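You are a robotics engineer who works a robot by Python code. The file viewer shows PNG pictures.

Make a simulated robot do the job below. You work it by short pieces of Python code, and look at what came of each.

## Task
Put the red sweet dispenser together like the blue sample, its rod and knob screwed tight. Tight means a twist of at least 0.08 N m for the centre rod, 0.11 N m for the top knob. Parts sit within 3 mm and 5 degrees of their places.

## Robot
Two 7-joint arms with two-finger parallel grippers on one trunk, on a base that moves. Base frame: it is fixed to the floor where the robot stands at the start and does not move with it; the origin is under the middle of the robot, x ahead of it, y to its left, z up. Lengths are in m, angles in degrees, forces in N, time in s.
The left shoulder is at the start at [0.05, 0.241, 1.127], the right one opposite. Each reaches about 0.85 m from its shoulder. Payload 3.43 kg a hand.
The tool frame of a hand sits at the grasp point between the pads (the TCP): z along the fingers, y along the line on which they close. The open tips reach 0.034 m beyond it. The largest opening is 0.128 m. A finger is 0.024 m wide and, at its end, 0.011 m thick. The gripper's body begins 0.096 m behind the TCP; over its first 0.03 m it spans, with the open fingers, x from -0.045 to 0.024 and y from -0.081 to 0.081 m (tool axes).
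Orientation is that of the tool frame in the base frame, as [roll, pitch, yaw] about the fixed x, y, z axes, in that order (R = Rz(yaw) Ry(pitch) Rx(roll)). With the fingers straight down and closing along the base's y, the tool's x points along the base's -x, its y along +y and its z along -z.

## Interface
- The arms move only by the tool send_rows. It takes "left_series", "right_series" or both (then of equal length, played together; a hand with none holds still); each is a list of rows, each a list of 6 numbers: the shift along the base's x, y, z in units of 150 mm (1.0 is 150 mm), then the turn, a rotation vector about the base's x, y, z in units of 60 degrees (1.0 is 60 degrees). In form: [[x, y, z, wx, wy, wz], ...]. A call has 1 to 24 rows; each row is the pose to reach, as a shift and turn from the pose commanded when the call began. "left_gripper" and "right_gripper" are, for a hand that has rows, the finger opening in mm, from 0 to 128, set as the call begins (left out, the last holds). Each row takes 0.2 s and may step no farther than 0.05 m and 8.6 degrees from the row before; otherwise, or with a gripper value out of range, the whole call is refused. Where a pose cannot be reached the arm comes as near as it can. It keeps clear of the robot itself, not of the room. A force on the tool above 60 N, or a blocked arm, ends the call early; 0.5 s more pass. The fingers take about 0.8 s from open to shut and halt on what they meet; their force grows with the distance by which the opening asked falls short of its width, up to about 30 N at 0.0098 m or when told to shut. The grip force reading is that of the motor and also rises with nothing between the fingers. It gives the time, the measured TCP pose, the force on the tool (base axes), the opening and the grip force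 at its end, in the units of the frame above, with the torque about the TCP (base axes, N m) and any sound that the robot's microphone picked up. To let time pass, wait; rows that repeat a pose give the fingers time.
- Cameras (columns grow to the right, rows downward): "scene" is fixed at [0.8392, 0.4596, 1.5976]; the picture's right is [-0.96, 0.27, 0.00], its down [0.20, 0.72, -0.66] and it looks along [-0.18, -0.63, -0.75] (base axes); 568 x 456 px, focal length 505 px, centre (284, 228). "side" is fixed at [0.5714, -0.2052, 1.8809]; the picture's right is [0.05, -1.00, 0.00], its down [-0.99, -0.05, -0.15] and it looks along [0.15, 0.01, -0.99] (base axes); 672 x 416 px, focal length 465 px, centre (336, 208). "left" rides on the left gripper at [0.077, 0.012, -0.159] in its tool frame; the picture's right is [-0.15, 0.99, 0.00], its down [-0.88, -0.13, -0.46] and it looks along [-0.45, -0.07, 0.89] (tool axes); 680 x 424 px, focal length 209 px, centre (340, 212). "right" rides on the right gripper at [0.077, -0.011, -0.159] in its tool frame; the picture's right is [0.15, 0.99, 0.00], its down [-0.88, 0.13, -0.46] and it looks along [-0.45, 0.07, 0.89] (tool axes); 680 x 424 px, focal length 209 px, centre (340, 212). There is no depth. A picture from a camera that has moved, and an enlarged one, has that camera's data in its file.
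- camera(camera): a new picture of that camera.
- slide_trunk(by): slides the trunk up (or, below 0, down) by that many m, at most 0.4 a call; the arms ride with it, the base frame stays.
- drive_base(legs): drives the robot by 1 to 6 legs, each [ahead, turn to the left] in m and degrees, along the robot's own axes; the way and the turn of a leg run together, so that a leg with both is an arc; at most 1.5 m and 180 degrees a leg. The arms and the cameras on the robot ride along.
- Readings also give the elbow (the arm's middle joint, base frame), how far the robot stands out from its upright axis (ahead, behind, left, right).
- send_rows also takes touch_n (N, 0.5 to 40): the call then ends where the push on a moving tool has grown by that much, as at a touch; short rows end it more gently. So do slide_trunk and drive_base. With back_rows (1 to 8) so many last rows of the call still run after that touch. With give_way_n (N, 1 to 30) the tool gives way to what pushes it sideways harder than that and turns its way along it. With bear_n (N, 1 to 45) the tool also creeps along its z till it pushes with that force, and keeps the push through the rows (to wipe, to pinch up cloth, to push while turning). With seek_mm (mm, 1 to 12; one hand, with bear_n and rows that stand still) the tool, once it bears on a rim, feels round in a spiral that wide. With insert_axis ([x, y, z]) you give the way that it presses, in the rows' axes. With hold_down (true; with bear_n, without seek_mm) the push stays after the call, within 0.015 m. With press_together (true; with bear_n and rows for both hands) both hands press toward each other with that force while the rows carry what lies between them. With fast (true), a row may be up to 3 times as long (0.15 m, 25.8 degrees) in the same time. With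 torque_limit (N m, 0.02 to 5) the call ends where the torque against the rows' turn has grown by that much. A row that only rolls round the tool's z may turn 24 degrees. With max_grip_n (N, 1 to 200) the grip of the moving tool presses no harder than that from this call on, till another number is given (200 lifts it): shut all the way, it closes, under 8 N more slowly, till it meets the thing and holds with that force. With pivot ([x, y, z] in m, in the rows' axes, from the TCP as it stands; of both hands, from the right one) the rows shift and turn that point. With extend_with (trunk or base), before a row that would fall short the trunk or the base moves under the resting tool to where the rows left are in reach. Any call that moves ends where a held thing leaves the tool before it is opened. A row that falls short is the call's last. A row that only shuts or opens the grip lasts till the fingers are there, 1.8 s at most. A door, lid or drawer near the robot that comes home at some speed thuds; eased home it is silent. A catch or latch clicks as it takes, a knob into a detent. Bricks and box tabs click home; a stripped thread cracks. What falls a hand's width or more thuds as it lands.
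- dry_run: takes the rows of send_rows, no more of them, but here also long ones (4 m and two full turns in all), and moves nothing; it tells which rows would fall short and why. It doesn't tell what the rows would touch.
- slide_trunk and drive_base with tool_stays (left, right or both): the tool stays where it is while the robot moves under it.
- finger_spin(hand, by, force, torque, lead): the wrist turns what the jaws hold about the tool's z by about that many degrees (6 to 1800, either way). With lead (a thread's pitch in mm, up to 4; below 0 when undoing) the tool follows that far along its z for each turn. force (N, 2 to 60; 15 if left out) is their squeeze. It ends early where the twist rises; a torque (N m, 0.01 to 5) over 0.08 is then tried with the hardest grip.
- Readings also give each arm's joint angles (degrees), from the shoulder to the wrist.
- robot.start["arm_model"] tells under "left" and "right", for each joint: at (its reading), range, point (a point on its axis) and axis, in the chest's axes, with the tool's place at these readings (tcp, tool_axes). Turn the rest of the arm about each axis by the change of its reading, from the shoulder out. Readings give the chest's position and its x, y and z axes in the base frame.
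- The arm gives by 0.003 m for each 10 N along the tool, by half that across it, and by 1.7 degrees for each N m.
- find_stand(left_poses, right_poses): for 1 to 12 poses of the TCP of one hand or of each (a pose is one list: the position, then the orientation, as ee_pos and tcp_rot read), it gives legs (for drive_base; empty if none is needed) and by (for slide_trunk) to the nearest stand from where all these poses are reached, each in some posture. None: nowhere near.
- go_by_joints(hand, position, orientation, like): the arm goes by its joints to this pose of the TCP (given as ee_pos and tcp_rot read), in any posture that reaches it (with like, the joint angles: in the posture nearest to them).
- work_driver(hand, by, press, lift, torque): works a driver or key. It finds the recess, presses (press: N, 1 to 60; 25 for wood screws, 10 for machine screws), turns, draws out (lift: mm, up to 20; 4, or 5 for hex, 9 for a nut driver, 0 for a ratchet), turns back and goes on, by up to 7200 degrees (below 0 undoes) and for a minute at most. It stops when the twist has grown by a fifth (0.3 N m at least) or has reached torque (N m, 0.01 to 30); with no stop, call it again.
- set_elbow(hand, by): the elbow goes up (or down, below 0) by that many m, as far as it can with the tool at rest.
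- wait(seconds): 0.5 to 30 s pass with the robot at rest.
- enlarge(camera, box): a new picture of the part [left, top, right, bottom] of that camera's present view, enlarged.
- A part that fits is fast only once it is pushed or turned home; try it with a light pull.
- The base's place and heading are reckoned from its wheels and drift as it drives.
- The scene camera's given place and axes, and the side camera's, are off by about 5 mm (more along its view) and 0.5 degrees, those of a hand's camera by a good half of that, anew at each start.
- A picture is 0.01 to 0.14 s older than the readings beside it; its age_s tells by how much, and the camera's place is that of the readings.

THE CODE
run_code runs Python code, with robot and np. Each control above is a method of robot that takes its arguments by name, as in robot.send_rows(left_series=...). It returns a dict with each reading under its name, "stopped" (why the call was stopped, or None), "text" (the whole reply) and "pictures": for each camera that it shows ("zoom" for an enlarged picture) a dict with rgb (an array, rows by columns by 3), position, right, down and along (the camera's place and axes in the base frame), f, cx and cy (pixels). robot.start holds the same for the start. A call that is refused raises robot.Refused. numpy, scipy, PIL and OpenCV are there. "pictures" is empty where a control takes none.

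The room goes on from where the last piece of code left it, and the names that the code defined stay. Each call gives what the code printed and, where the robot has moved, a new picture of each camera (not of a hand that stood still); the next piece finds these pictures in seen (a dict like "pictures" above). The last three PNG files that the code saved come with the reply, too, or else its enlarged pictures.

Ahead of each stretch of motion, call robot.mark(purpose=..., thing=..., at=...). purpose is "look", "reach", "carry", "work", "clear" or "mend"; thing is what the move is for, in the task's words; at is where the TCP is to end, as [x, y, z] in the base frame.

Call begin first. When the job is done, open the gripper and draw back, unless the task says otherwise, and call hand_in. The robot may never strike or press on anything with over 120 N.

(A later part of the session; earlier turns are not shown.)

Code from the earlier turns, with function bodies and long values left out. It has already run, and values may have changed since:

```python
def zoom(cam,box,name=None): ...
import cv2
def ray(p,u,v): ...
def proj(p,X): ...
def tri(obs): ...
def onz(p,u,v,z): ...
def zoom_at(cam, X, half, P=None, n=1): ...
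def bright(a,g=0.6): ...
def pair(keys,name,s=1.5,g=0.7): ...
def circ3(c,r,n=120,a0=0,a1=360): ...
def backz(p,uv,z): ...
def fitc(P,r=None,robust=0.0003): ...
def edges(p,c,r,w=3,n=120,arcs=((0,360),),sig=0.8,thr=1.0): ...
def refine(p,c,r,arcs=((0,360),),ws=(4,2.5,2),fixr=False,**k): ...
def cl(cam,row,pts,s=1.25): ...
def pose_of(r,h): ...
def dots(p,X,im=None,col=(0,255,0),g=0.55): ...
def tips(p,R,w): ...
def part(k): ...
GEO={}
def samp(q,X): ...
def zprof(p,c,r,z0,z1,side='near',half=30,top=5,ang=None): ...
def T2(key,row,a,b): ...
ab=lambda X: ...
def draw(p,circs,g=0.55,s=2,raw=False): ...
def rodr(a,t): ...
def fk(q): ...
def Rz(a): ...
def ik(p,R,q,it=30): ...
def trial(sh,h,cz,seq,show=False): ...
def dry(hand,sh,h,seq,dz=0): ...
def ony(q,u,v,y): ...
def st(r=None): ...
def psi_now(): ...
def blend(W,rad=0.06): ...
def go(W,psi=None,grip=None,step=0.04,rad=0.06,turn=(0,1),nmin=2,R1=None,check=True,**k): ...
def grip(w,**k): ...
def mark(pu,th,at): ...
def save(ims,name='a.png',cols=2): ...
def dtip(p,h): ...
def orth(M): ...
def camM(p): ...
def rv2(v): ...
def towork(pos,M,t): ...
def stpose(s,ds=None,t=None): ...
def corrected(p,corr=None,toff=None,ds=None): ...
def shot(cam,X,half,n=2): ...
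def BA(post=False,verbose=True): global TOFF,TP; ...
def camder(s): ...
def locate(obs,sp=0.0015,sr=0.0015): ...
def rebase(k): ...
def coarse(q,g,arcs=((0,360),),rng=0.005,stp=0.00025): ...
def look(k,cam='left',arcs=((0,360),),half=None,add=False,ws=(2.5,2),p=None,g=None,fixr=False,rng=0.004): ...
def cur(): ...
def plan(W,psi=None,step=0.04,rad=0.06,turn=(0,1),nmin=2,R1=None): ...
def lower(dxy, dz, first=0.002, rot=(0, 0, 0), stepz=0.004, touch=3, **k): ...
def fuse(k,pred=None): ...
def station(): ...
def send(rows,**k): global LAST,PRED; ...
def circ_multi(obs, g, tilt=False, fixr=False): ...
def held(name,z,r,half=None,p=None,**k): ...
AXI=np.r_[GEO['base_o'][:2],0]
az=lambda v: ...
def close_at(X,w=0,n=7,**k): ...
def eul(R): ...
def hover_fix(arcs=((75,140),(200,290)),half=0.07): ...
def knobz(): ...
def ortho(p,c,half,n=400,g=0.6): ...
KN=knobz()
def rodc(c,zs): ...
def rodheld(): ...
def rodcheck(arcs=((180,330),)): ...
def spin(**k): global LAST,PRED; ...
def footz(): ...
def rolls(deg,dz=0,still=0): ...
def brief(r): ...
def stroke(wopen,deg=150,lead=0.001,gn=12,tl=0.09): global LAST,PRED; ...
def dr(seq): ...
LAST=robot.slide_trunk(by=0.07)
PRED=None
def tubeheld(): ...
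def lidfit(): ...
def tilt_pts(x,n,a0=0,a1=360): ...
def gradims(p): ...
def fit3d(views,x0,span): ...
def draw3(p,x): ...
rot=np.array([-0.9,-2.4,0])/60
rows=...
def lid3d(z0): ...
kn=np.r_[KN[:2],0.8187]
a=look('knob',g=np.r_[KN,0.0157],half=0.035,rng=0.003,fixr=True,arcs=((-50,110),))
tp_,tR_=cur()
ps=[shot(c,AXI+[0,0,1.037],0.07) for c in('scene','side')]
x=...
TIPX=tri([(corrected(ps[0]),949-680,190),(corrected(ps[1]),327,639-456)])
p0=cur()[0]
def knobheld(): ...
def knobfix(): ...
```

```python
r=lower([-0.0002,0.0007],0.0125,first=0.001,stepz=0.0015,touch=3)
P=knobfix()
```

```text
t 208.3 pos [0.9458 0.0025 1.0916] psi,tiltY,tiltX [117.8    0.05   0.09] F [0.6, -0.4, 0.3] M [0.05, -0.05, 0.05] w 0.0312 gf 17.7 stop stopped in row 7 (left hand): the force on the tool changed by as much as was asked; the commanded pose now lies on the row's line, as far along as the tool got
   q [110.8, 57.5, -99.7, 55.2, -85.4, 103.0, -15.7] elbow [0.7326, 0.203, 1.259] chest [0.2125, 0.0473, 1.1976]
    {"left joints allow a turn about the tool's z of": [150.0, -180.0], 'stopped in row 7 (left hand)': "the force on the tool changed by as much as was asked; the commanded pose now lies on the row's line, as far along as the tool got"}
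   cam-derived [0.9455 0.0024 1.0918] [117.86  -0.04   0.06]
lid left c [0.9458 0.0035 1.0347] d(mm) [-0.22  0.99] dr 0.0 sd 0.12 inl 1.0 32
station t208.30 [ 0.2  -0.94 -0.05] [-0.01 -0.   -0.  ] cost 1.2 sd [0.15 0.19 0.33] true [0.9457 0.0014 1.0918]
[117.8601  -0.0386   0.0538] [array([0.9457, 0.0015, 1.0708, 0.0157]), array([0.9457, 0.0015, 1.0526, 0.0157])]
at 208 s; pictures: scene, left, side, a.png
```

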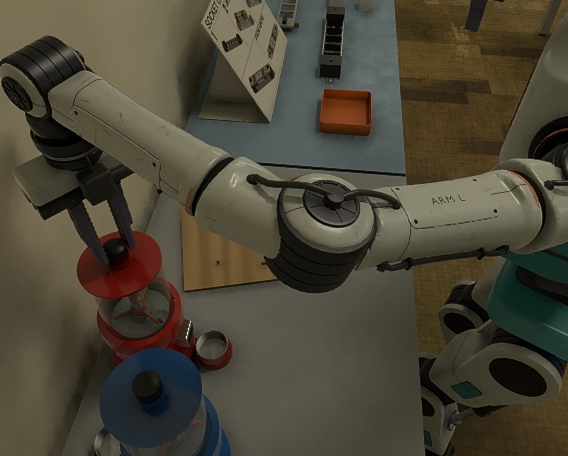

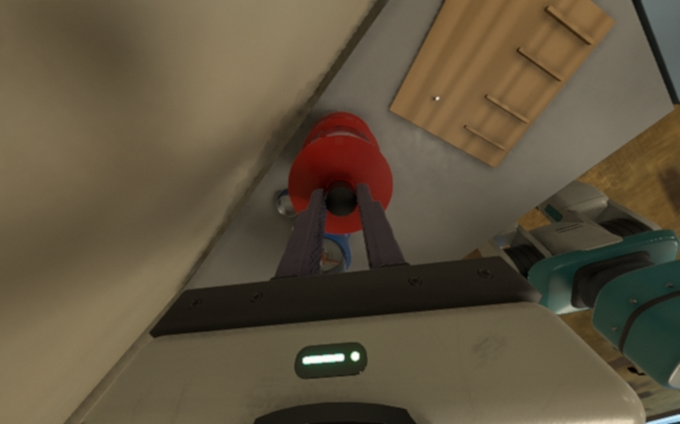

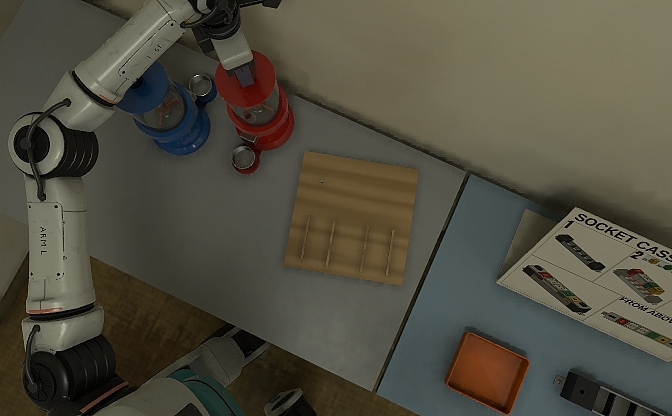

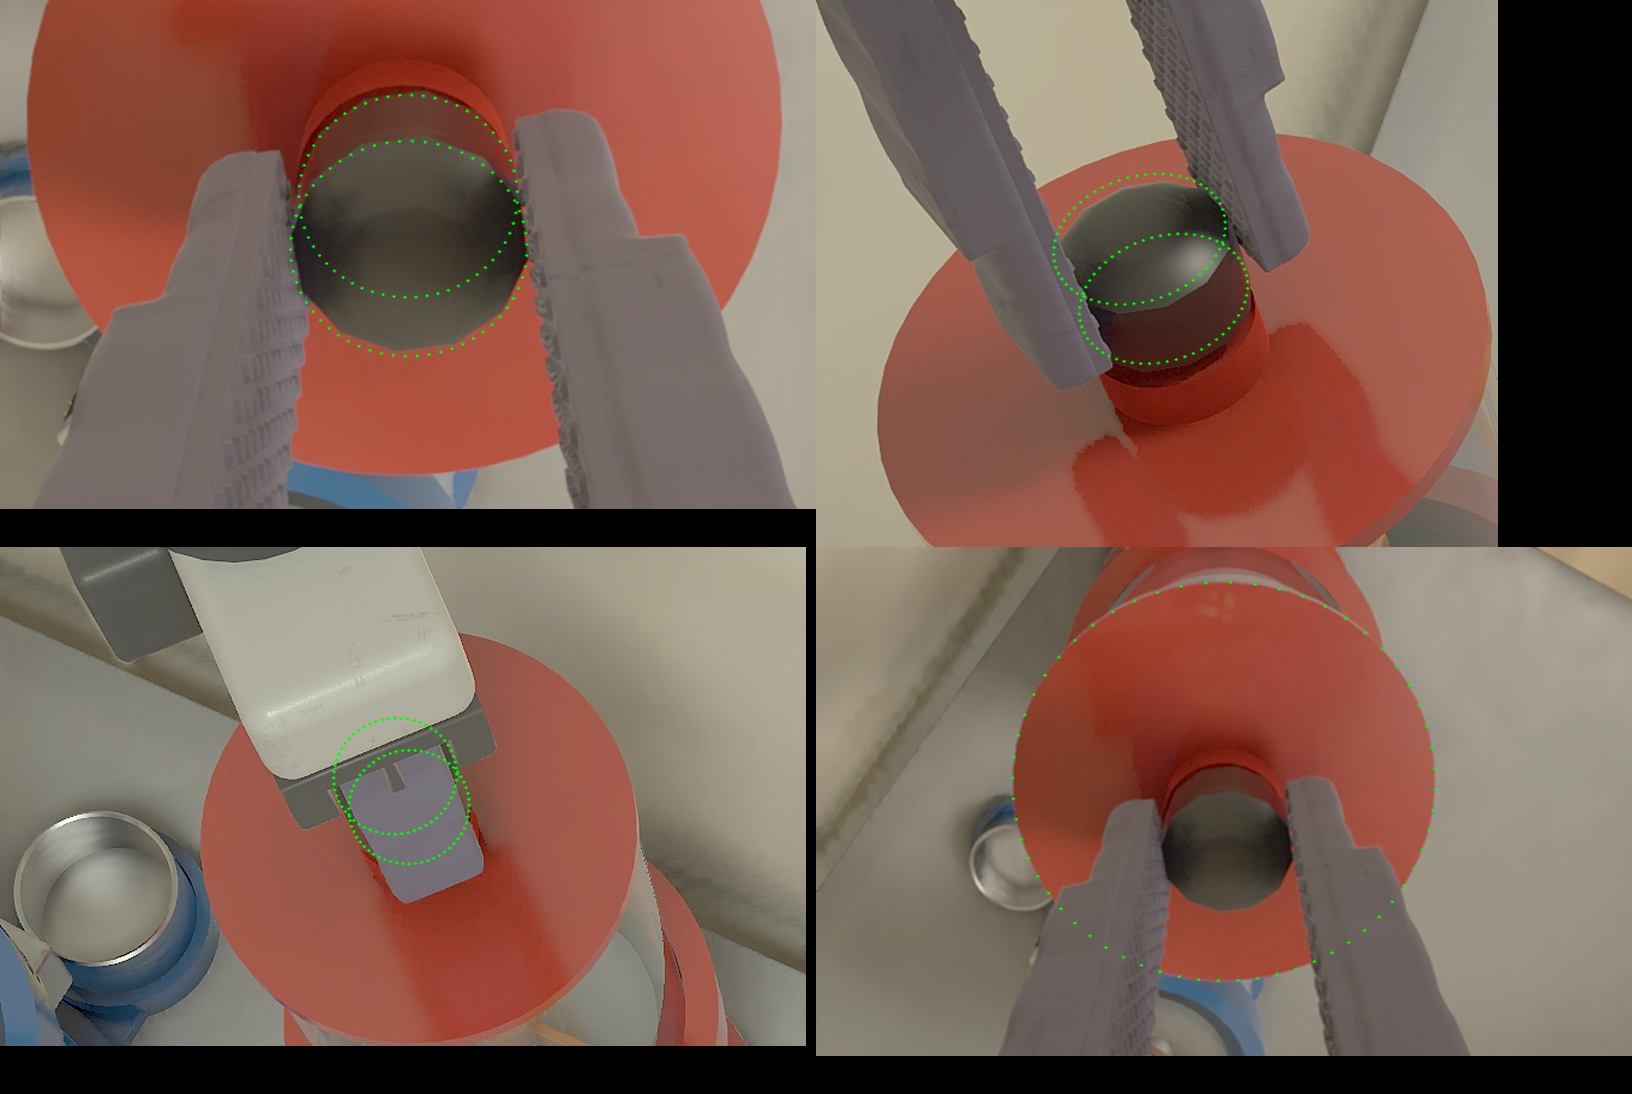

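```python
def knobgap():
    u=shot('scene',AXI+[0,0,1.06],0.03,n=3);print('  knob foot edges',zprof(u,[0.9455,0.002],0.0158,1.0445,1.0555,ang=140,half=15,top=2),'top',zprof(u,[0.9455,0.002],0.0157,1.061,1.073,ang=140,half=15,top=1));return u
k0=knobgap()
mark('work','top knob',AXI+[0,0,1.0875])
rows=[[0,0,-0.0005/0.15,0,0,0]]+[[0,0,r_[2]-0.0005/0.15,0,0,r_[5]] for r_ in rolls(-148,-0.0004)]
r=send(rows,torque_limit=0.1)
k1=knobgap()
save([draw(p,[],s=1.3) for p in (k0,k1)])
```

```text
knob foot edges [(1.0466, 1.8), (1.051, 1.1)] top [(1.0688, 8.4)]
t 210.5 pos [0.9458 0.0028 1.0912] psi,tiltY,tiltX [-30.4    0.26   0.15] F [-1.6, 0.6, 2.9] M [0.04, -0.07, 0.04] w 0.0312 gf 17.6 stop None
   q [109.0, 57.5, -96.5, 54.8, -87.2, 103.9, -164.1] elbow [0.7322, 0.1969, 1.2547] chest [0.212, 0.0474, 1.1977]
    {"left joints allow a turn about the tool's z of": [0.0, -330.0]}
  knob foot edges [(1.0466, 1.7), (1.0511, 1.4)] top [(1.0689, 6.9)]
at 210 s; pictures: scene, left, side, a.png
```

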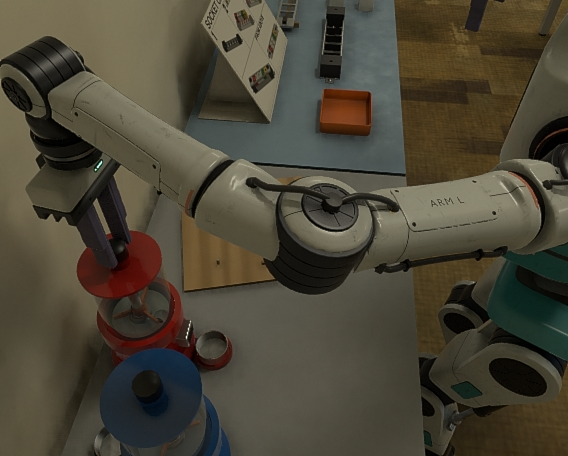

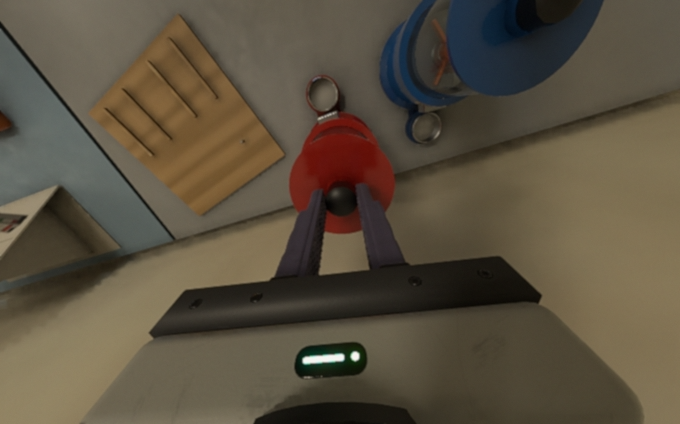

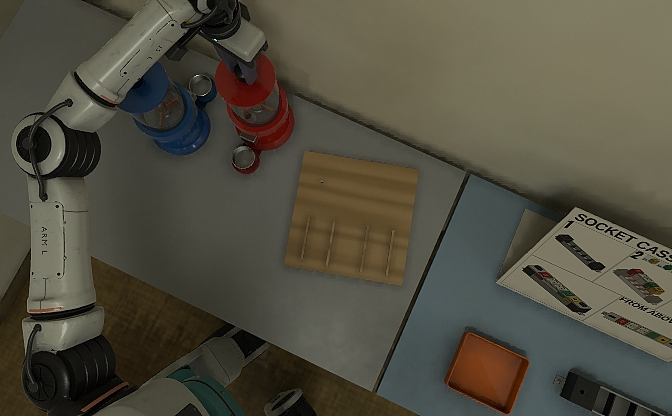

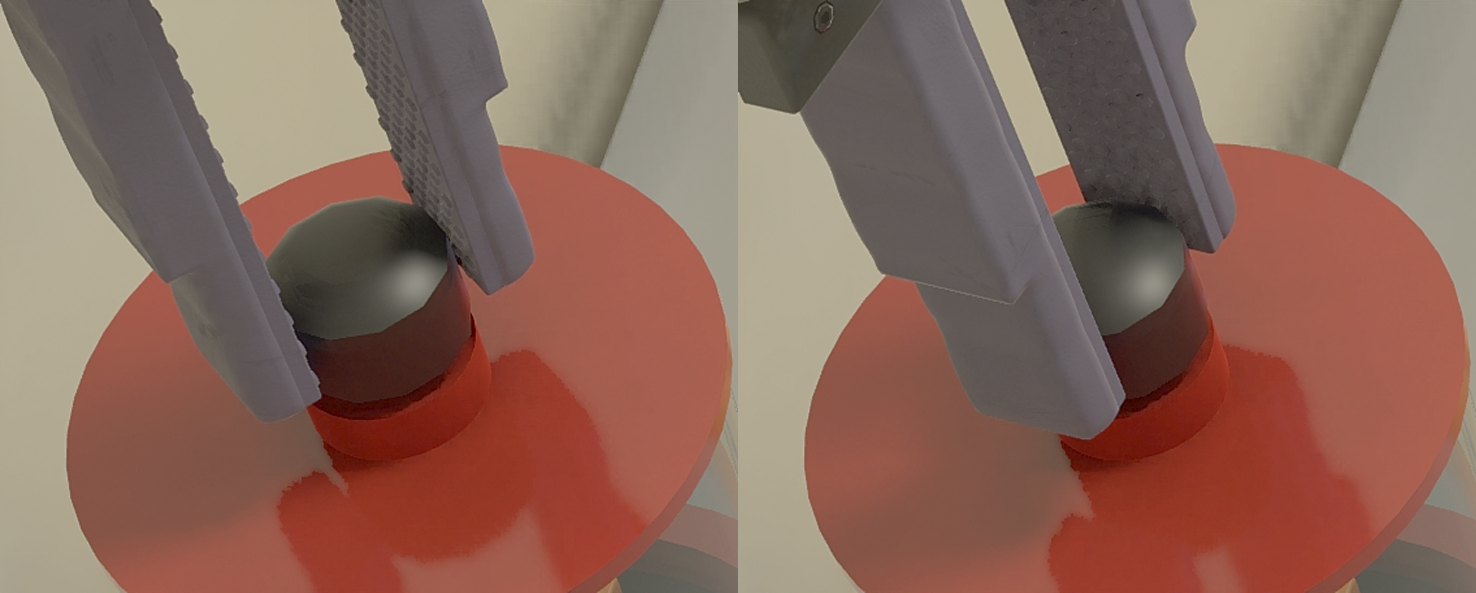

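```python
ks=[k1]
for i in range(2):
    ok=stroke(42,gn=10,tl=0.1);ks.append(knobgap())
    if not ok:break
save([draw(p,[],s=1) for p in ks],cols=3)
```

```text
t 217.9 [0.9461, 0.0016, 1.0897] [179.9, -0.2, 149.4] F [-2.6, -0.1, 0.0] M [0.05, -0.02, 0.04] w 0.0311 8.6 q7 -164.1 None {}
  knob foot edges [(1.0466, 2.0), (1.0507, 1.3)] top [(1.0684, 6.7)]
  t 225.3 [0.9449, 0.0026, 1.0903] [179.6, -0.3, 149.5] F [-3.3, 1.5, -0.3] M [0.06, 0.04, 0.05] w 0.0313 8.7 q7 -163.9 None {}
  knob foot edges [(1.0466, 2.1), (1.0503, 1.3)] top [(1.068, 6.9)]
at 225 s; pictures: scene, side, a.png
```

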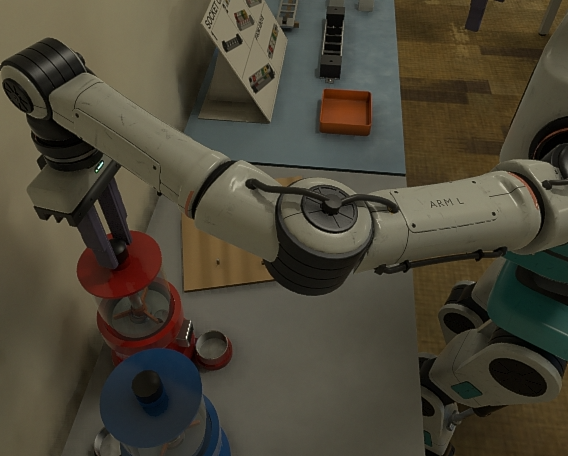

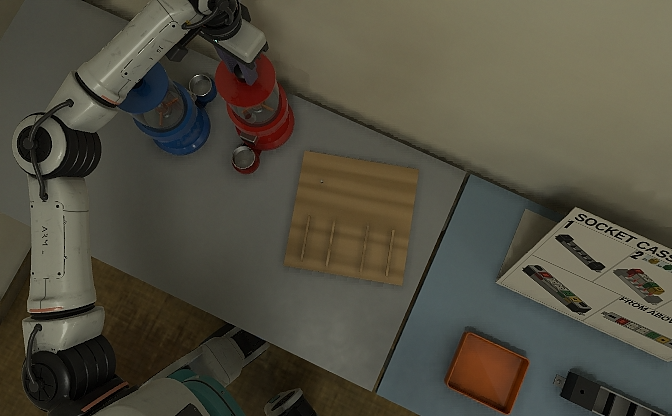

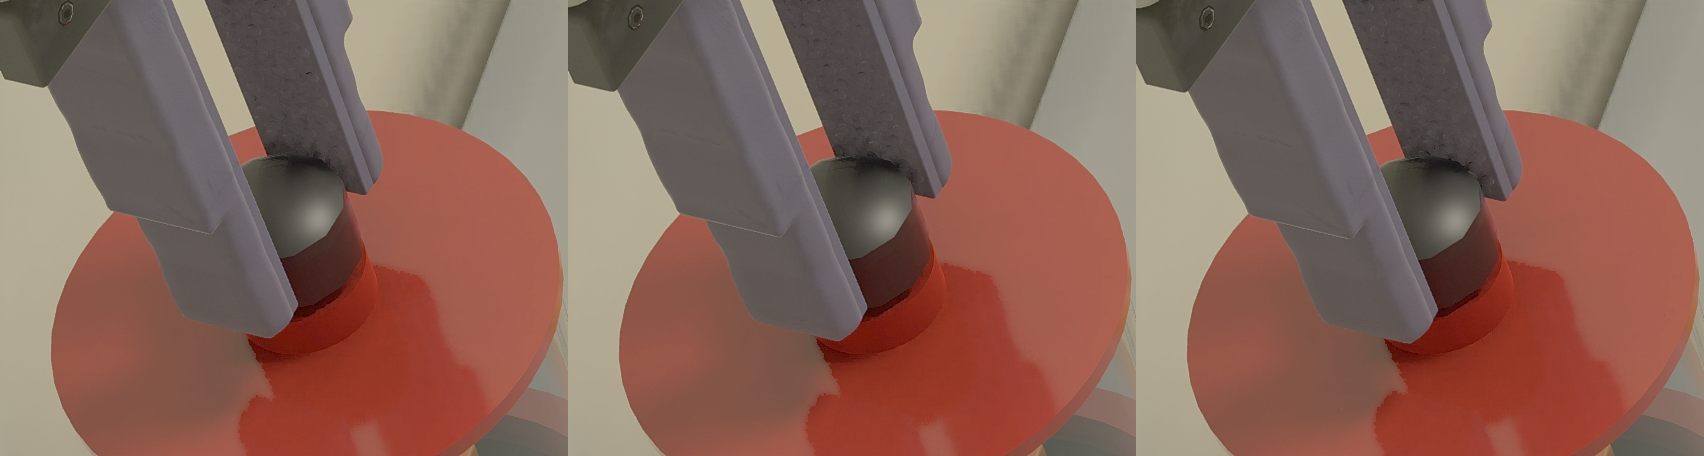

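```python
def stroke(wopen,deg=150,lead=0.001,gn=12,tl=0.09):
    global LAST,PRED
    F=np.array(LAST['left_force'][:2]);d=np.clip(F*0.0001,-0.0004,0.0004) if np.linalg.norm(F)>2 else np.zeros(2)
    rows=[[float(d[0]/0.15*r_[5]*60/deg),float(d[1]/0.15*r_[5]*60/deg)]+r_[2:] for r_ in rolls(deg,0,still=4)]
    LAST=robot.send_rows(left_series=rows,left_gripper=wopen);PRED=None
    if LAST['stopped']:brief(LAST);return False
    LAST=robot.send_rows(left_series=rolls(-deg,-lead*deg/360,still=5),left_gripper=0,max_grip_n=gn,torque_limit=tl);brief(LAST)
    return LAST['stopped'] is None and np.linalg.norm(LAST['left_force'])<9 and LAST['left_moment'][2]<0.1
for i in range(9):
    ok=stroke(42,gn=10,tl=0.1);k2=knobgap()
    if not ok:break
save([draw(p,[],s=1.3) for p in (k1,k2)])
```

```text
t 232.5 [0.9457, 0.0022, 1.0876] [180.0, 0.1, 149.6] F [2.0, -1.0, 0.4] M [0.04, -0.05, 0.03] w 0.0316 9.0 q7 -163.5 None {}
  knob foot edges [(1.0466, 2.8), (1.0491, 1.3)] top [(1.067, 8.0)]
  t 239.8 [0.9449, 0.0036, 1.0892] [180.0, -0.4, 149.6] F [-3.4, 0.2, -0.1] M [0.04, 0.05, 0.01] w 0.0311 8.1 q7 -164.1 None {}
  knob foot edges [(1.0466, 2.3), (1.0494, 1.6)] top [(1.0672, 6.7)]
  t 247.0 [0.9452, 0.0024, 1.0884] [-180.0, 0.1, 149.6] F [0.2, 0.8, 0.7] M [0.0, 0.01, 0.05] w 0.0311 8.0 q7 -163.4 None {}
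  knob foot edges [(1.0466, 2.7), (1.0486, 1.8)] top [(1.0665, 7.9)]
  t 254.4 [0.9454, 0.0028, 1.0883] [179.7, 0.1, 149.6] F [-0.1, 0.0, -0.3] M [0.01, 0.0, 0.02] w 0.0315 8.8 q7 -163.3 None {}
  knob foot edges [(1.0466, 2.9), (1.0482, 2.1)] top [(1.0661, 7.9)]
  t 261.9 [0.9461, 0.003, 1.0874] [179.9, 0.0, 149.8] F [-1.1, 1.1, 0.6] M [-0.03, 0.01, -0.03] w 0.0313 8.0 q7 -163.3 None {}
  knob foot edges [(1.0466, 2.6), (1.0479, 2.5)] top [(1.0659, 7.4)]
  t 271.0 [0.9459, 0.0031, 1.0867] [-180.0, -0.1, 149.8] F [-1.1, -0.1, 0.0] M [0.01, 0.0, -0.01] w 0.031 8.4 q7 -163.4 None {}
  knob foot edges [(1.0474, 3.8), (1.0548, 0.1)] top [(1.0653, 7.3)]
  t 278.7 [0.9465, 0.0025, 1.0878] [179.9, 0.1, -158.4] F [0.1, -0.6, -0.4] M [0.04, 0.0, -0.05] w 0.0314 7.9 q7 -111.5 stopped in row 12 (left hand): the torque grew by the amount asked; the commanded pose is now the measured one {}
  knob foot edges [(1.0448, 0.1), (1.0458, 0.1)] top [(1.0723, 0.2)]
at 279 s; pictures: scene, left, side, a.png
```

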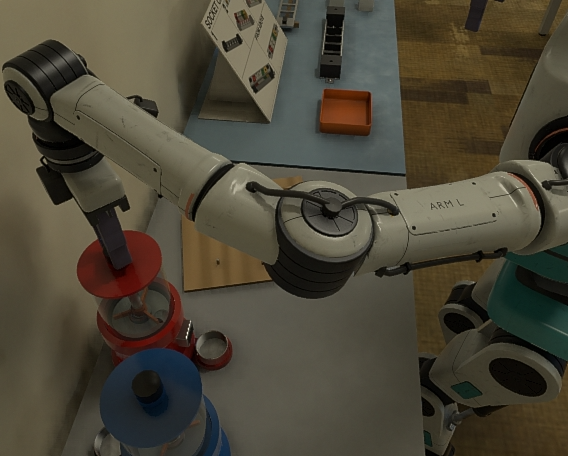

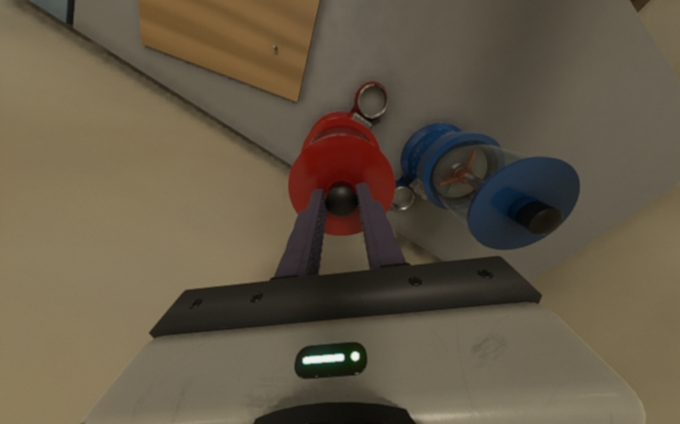

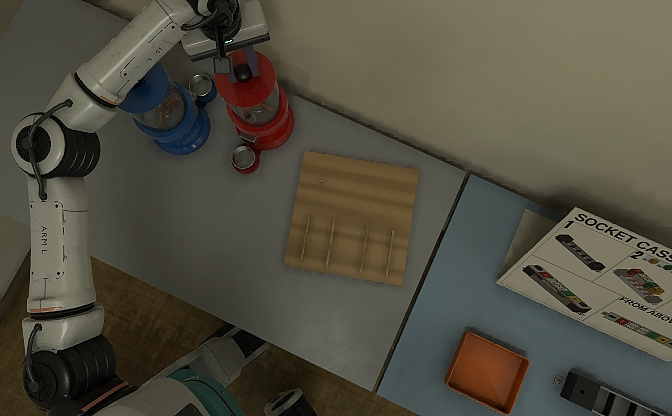

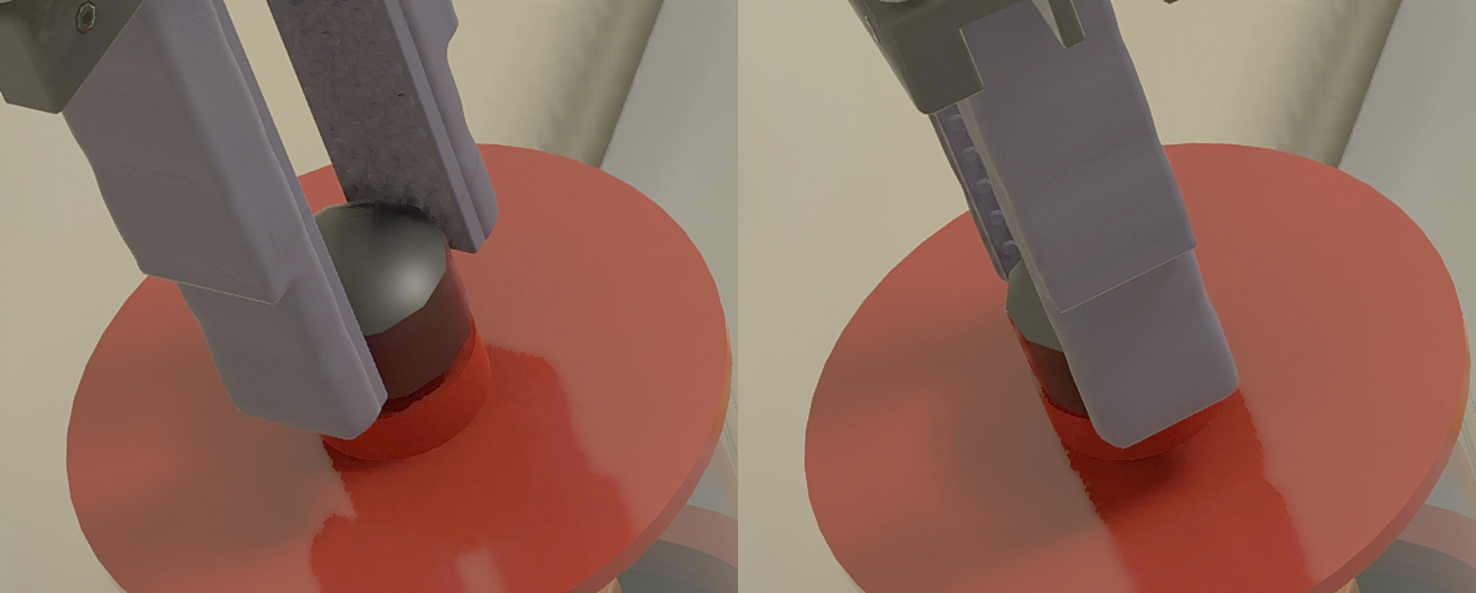

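```python
spin(by=45,force=25,torque=0.2,lead=1.0)
print(LAST['text'][-300:])
P=[shot('left',AXI+[0,0,1.055],0.03),shot('side',AXI+[0,0,1.06],0.03),shot('scene',AXI+[0,0,1.06],0.03)]
save([draw(p,[],s=1) for p in P])
```

```text
t 288.2 pos [0.9458 0.0022 1.0874] psi,tiltY,tiltX [35.4  -0.07  0.42] F [-0.2, 0.7, 0.0] M [-0.01, -0.01, -0.02] w 0.0479 gf 0.1 stop the twist at the wrist rose to the torque asked for
   q [106.5, 57.9, -92.4, 55.7, -89.6, 104.7, -97.8] elbow [0.7346, 0.197, 1.2485] chest [0.2119, 0.0456, 1.1972]
    {'left_mean force': [-0.41, -0.21, -0.02], 'right_mean force': [-0.13, 0.05, 0.25], 'fingers rolled': 32.0, 'strokes': 2}
.033]
robot x, y, heading: [0.2174, 0.0441, -49.2]
stands out: [0.58, 0.28, 0.572, 0.529]
chest position: [0.2119, 0.0456, 1.1972]
chest axes: [[0.6539, -0.7566, 0.0], [0.7566, 0.6539, 0.0], [0.0, 0.0, 1.0]]
fingers rolled: 32.0
strokes: 2
stopped: the twist at the wrist rose to the torque asked for
at 288 s; pictures: scene, left, side, a.png
```

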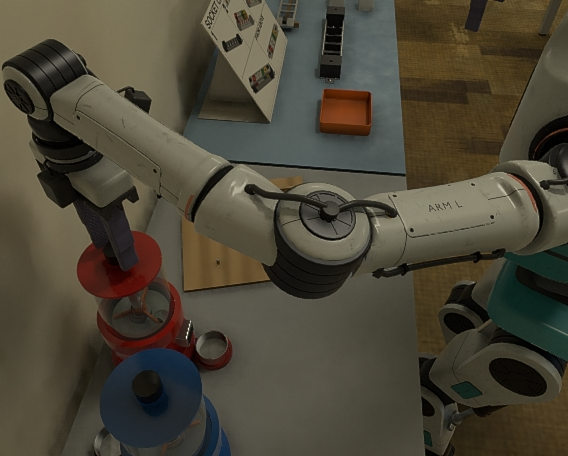

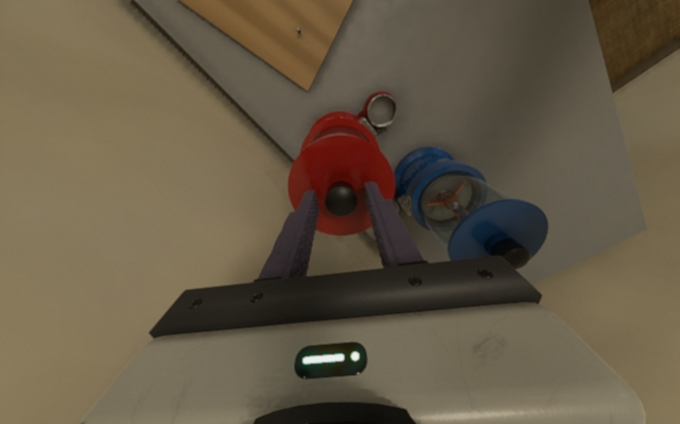

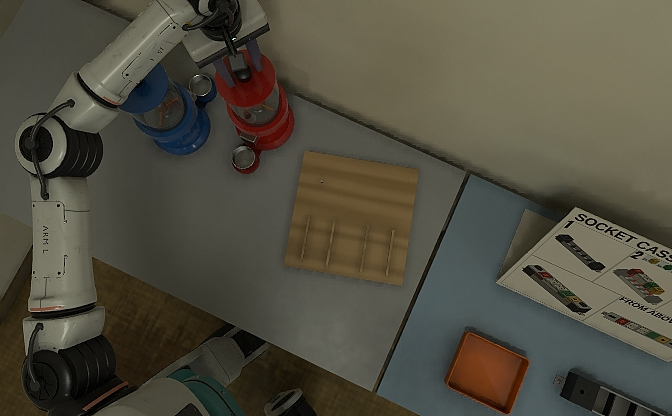

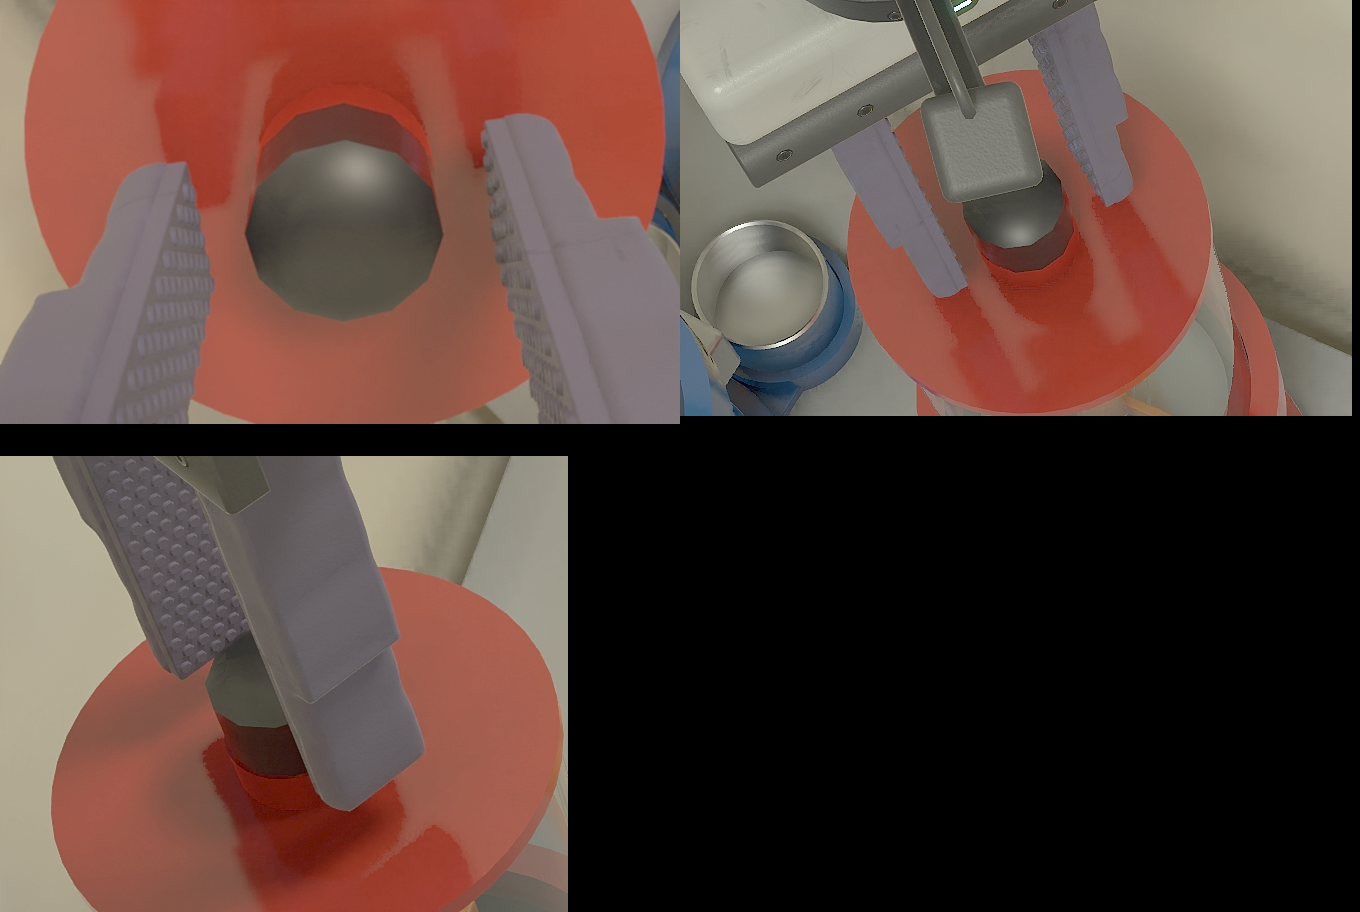

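```python
p0=cur()[0];end=np.array([0.68,-0.11,1.125])
mark('clear','top knob',end)
go([p0+[0,0,0.042],end],grip=128,rad=0.04)
ps=[shot(c,AXI+[0,0,1.04],0.07) for c in('scene','side')]
x=fit3d([(ps[0],((-100,60),(160,260))),(ps[1],((-85,140),))],np.array([0.9455,0.0015,1.035,0.058]),np.array([.002,.002,.003,.04,.04]))
xk=fit3d([(ps[0],((0,360),)),(ps[1],((0,360),))],np.array([0.9455,0.002,1.065,0.0158]),np.array([.002,.002,.003,.001,.001]))
print('sample knob top',T2('bluetop',0,(339,259),(1101,237))[0],'sample lid',GEO['blid_o'])
look('tray_o','side',arcs=((150,290),),rng=0.001,fixr=True);look('base_o','scene',arcs=((40,170),),rng=0.001,fixr=True);look('blid_o','scene',rng=0.001)
P=[shot(c,[0.92,0.03,0.93],0.16) for c in('scene','side')]
r_=robot.camera(camera='right')['pictures']['right'];pr=zoom_at('right',AXI+[0,0,0.95],0.2,P=r_)
save([draw(p,[],s=1.2) for p in P]+[cv2.resize(bright(pr['rgb'],0.6),None,fx=1.2,fy=1.2)])
```

```text
t 290.8 pos [ 0.6828 -0.1111  1.1248] psi,tiltY,tiltX [35.5  -0.07  0.42] F [-0.1, -0.6, 0.5] M [0.0, -0.01, 0.01] w 0.1281 gf 0.0 stop None
   q [110.2, 51.8, -85.8, 103.1, -72.7, 106.8, -41.0] elbow [0.7278, 0.1713, 1.2702] chest [0.2129, 0.0458, 1.1962]
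    {"left joints allow a turn about the tool's z of": [130.0, -220.0]}
fit [0.946  0.0024 1.0346] normal tilt x,y (deg) [ 0.08 -0.21]
fit [0.9457 0.0018 1.0645] normal tilt x,y (deg) [ 0.06 -0.05]
sample knob top [0.9189 0.2062 1.0655] sample lid [0.9189 0.2062 1.0356 0.058 ]
tray_o side c [0.8454 0.0383 0.7924] d(mm) [ 0.67 -0.41] dr 0.0 sd 0.23 inl 0.69 9
base_o scene c [0.9455 0.0019 0.9074] d(mm) [-0.08 -0.12] dr 0.0 sd 0.08 inl 1.0 43
blid_o scene c [0.9188 0.2062 1.0356] d(mm) [-0.03  0.  ] dr -0.0 sd 0.1 inl 0.99 110
at 291 s; pictures: scene, left, side, a.png
```

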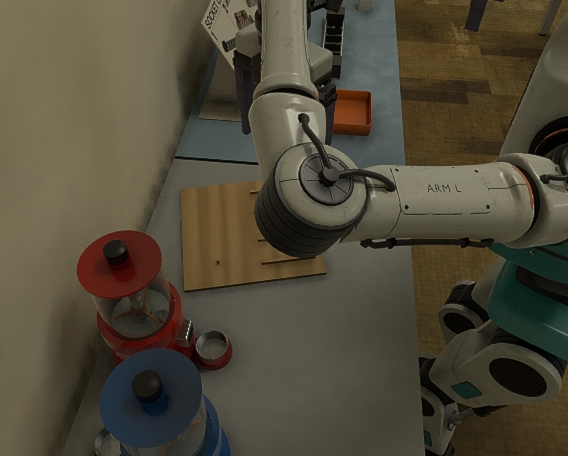

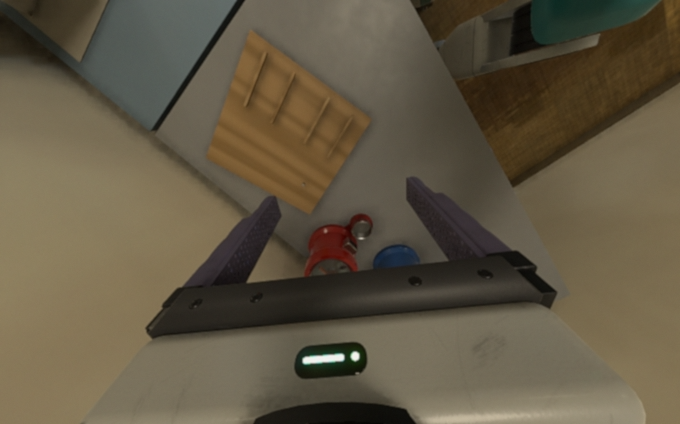

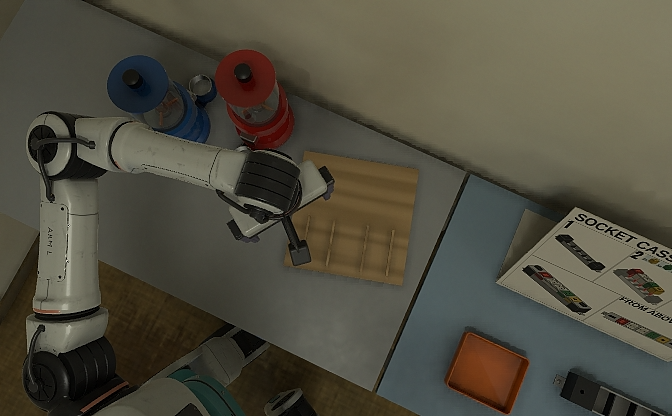

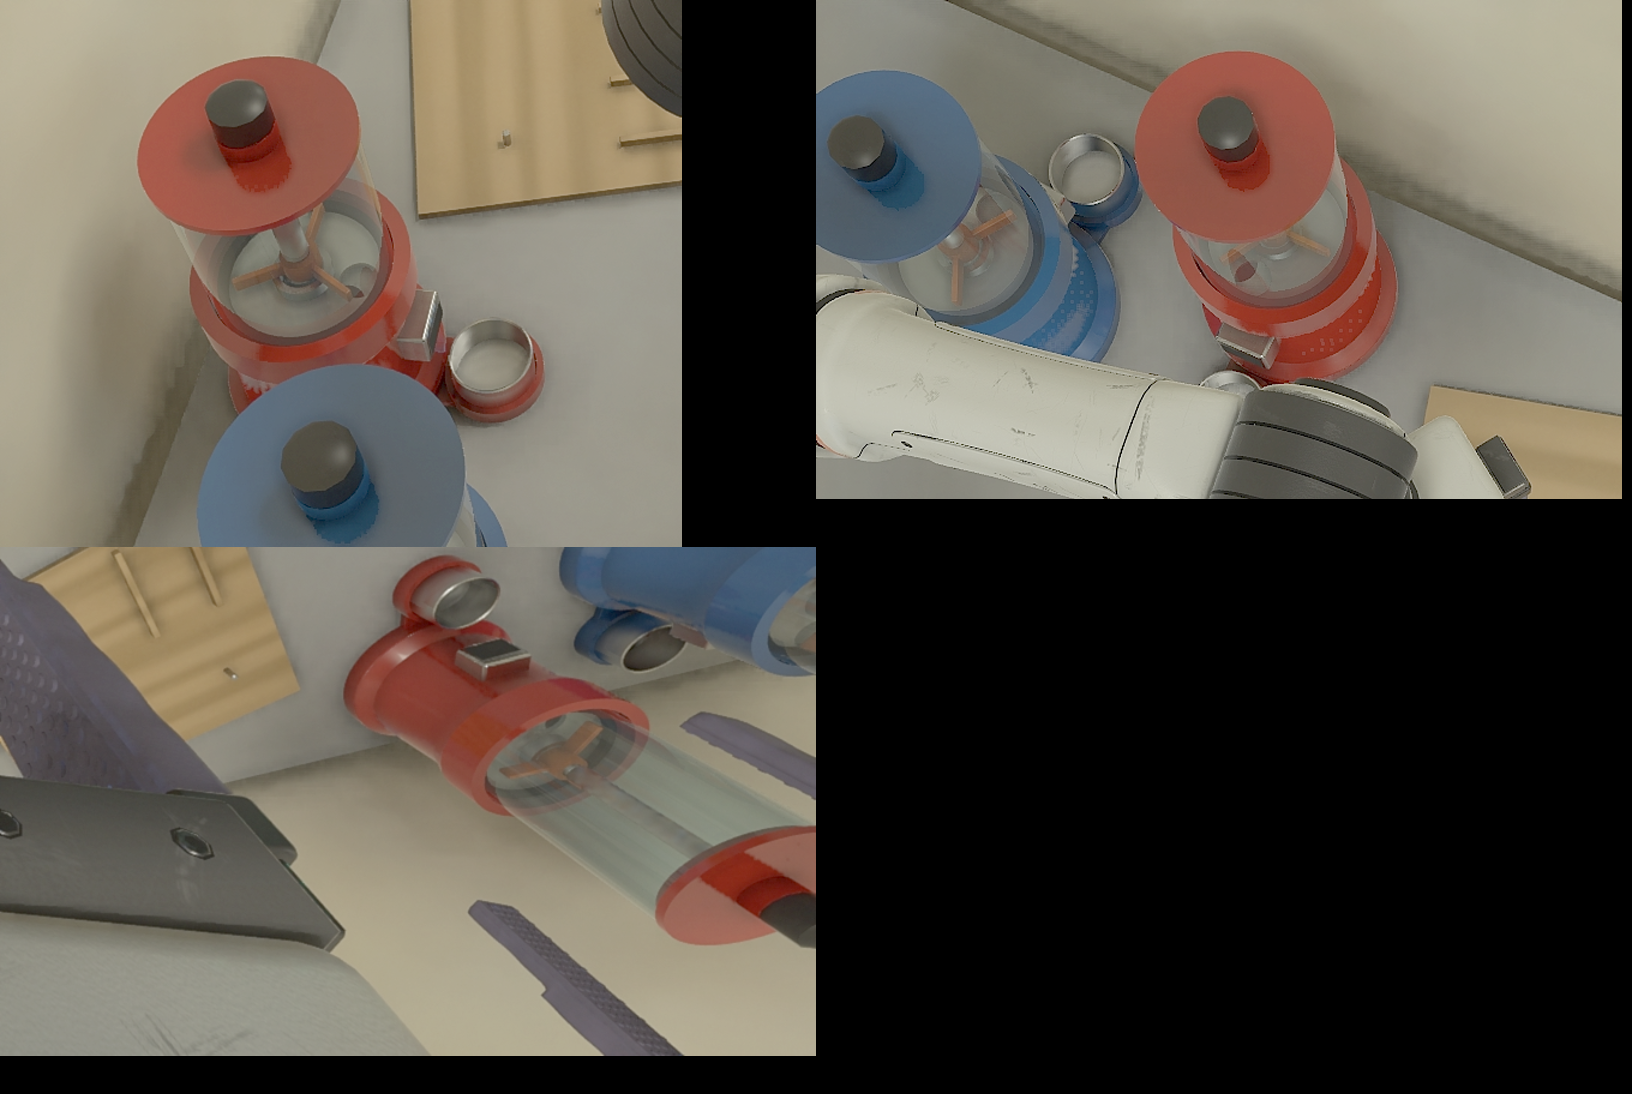

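Request:
hand_in()

```text
Handed in.
```

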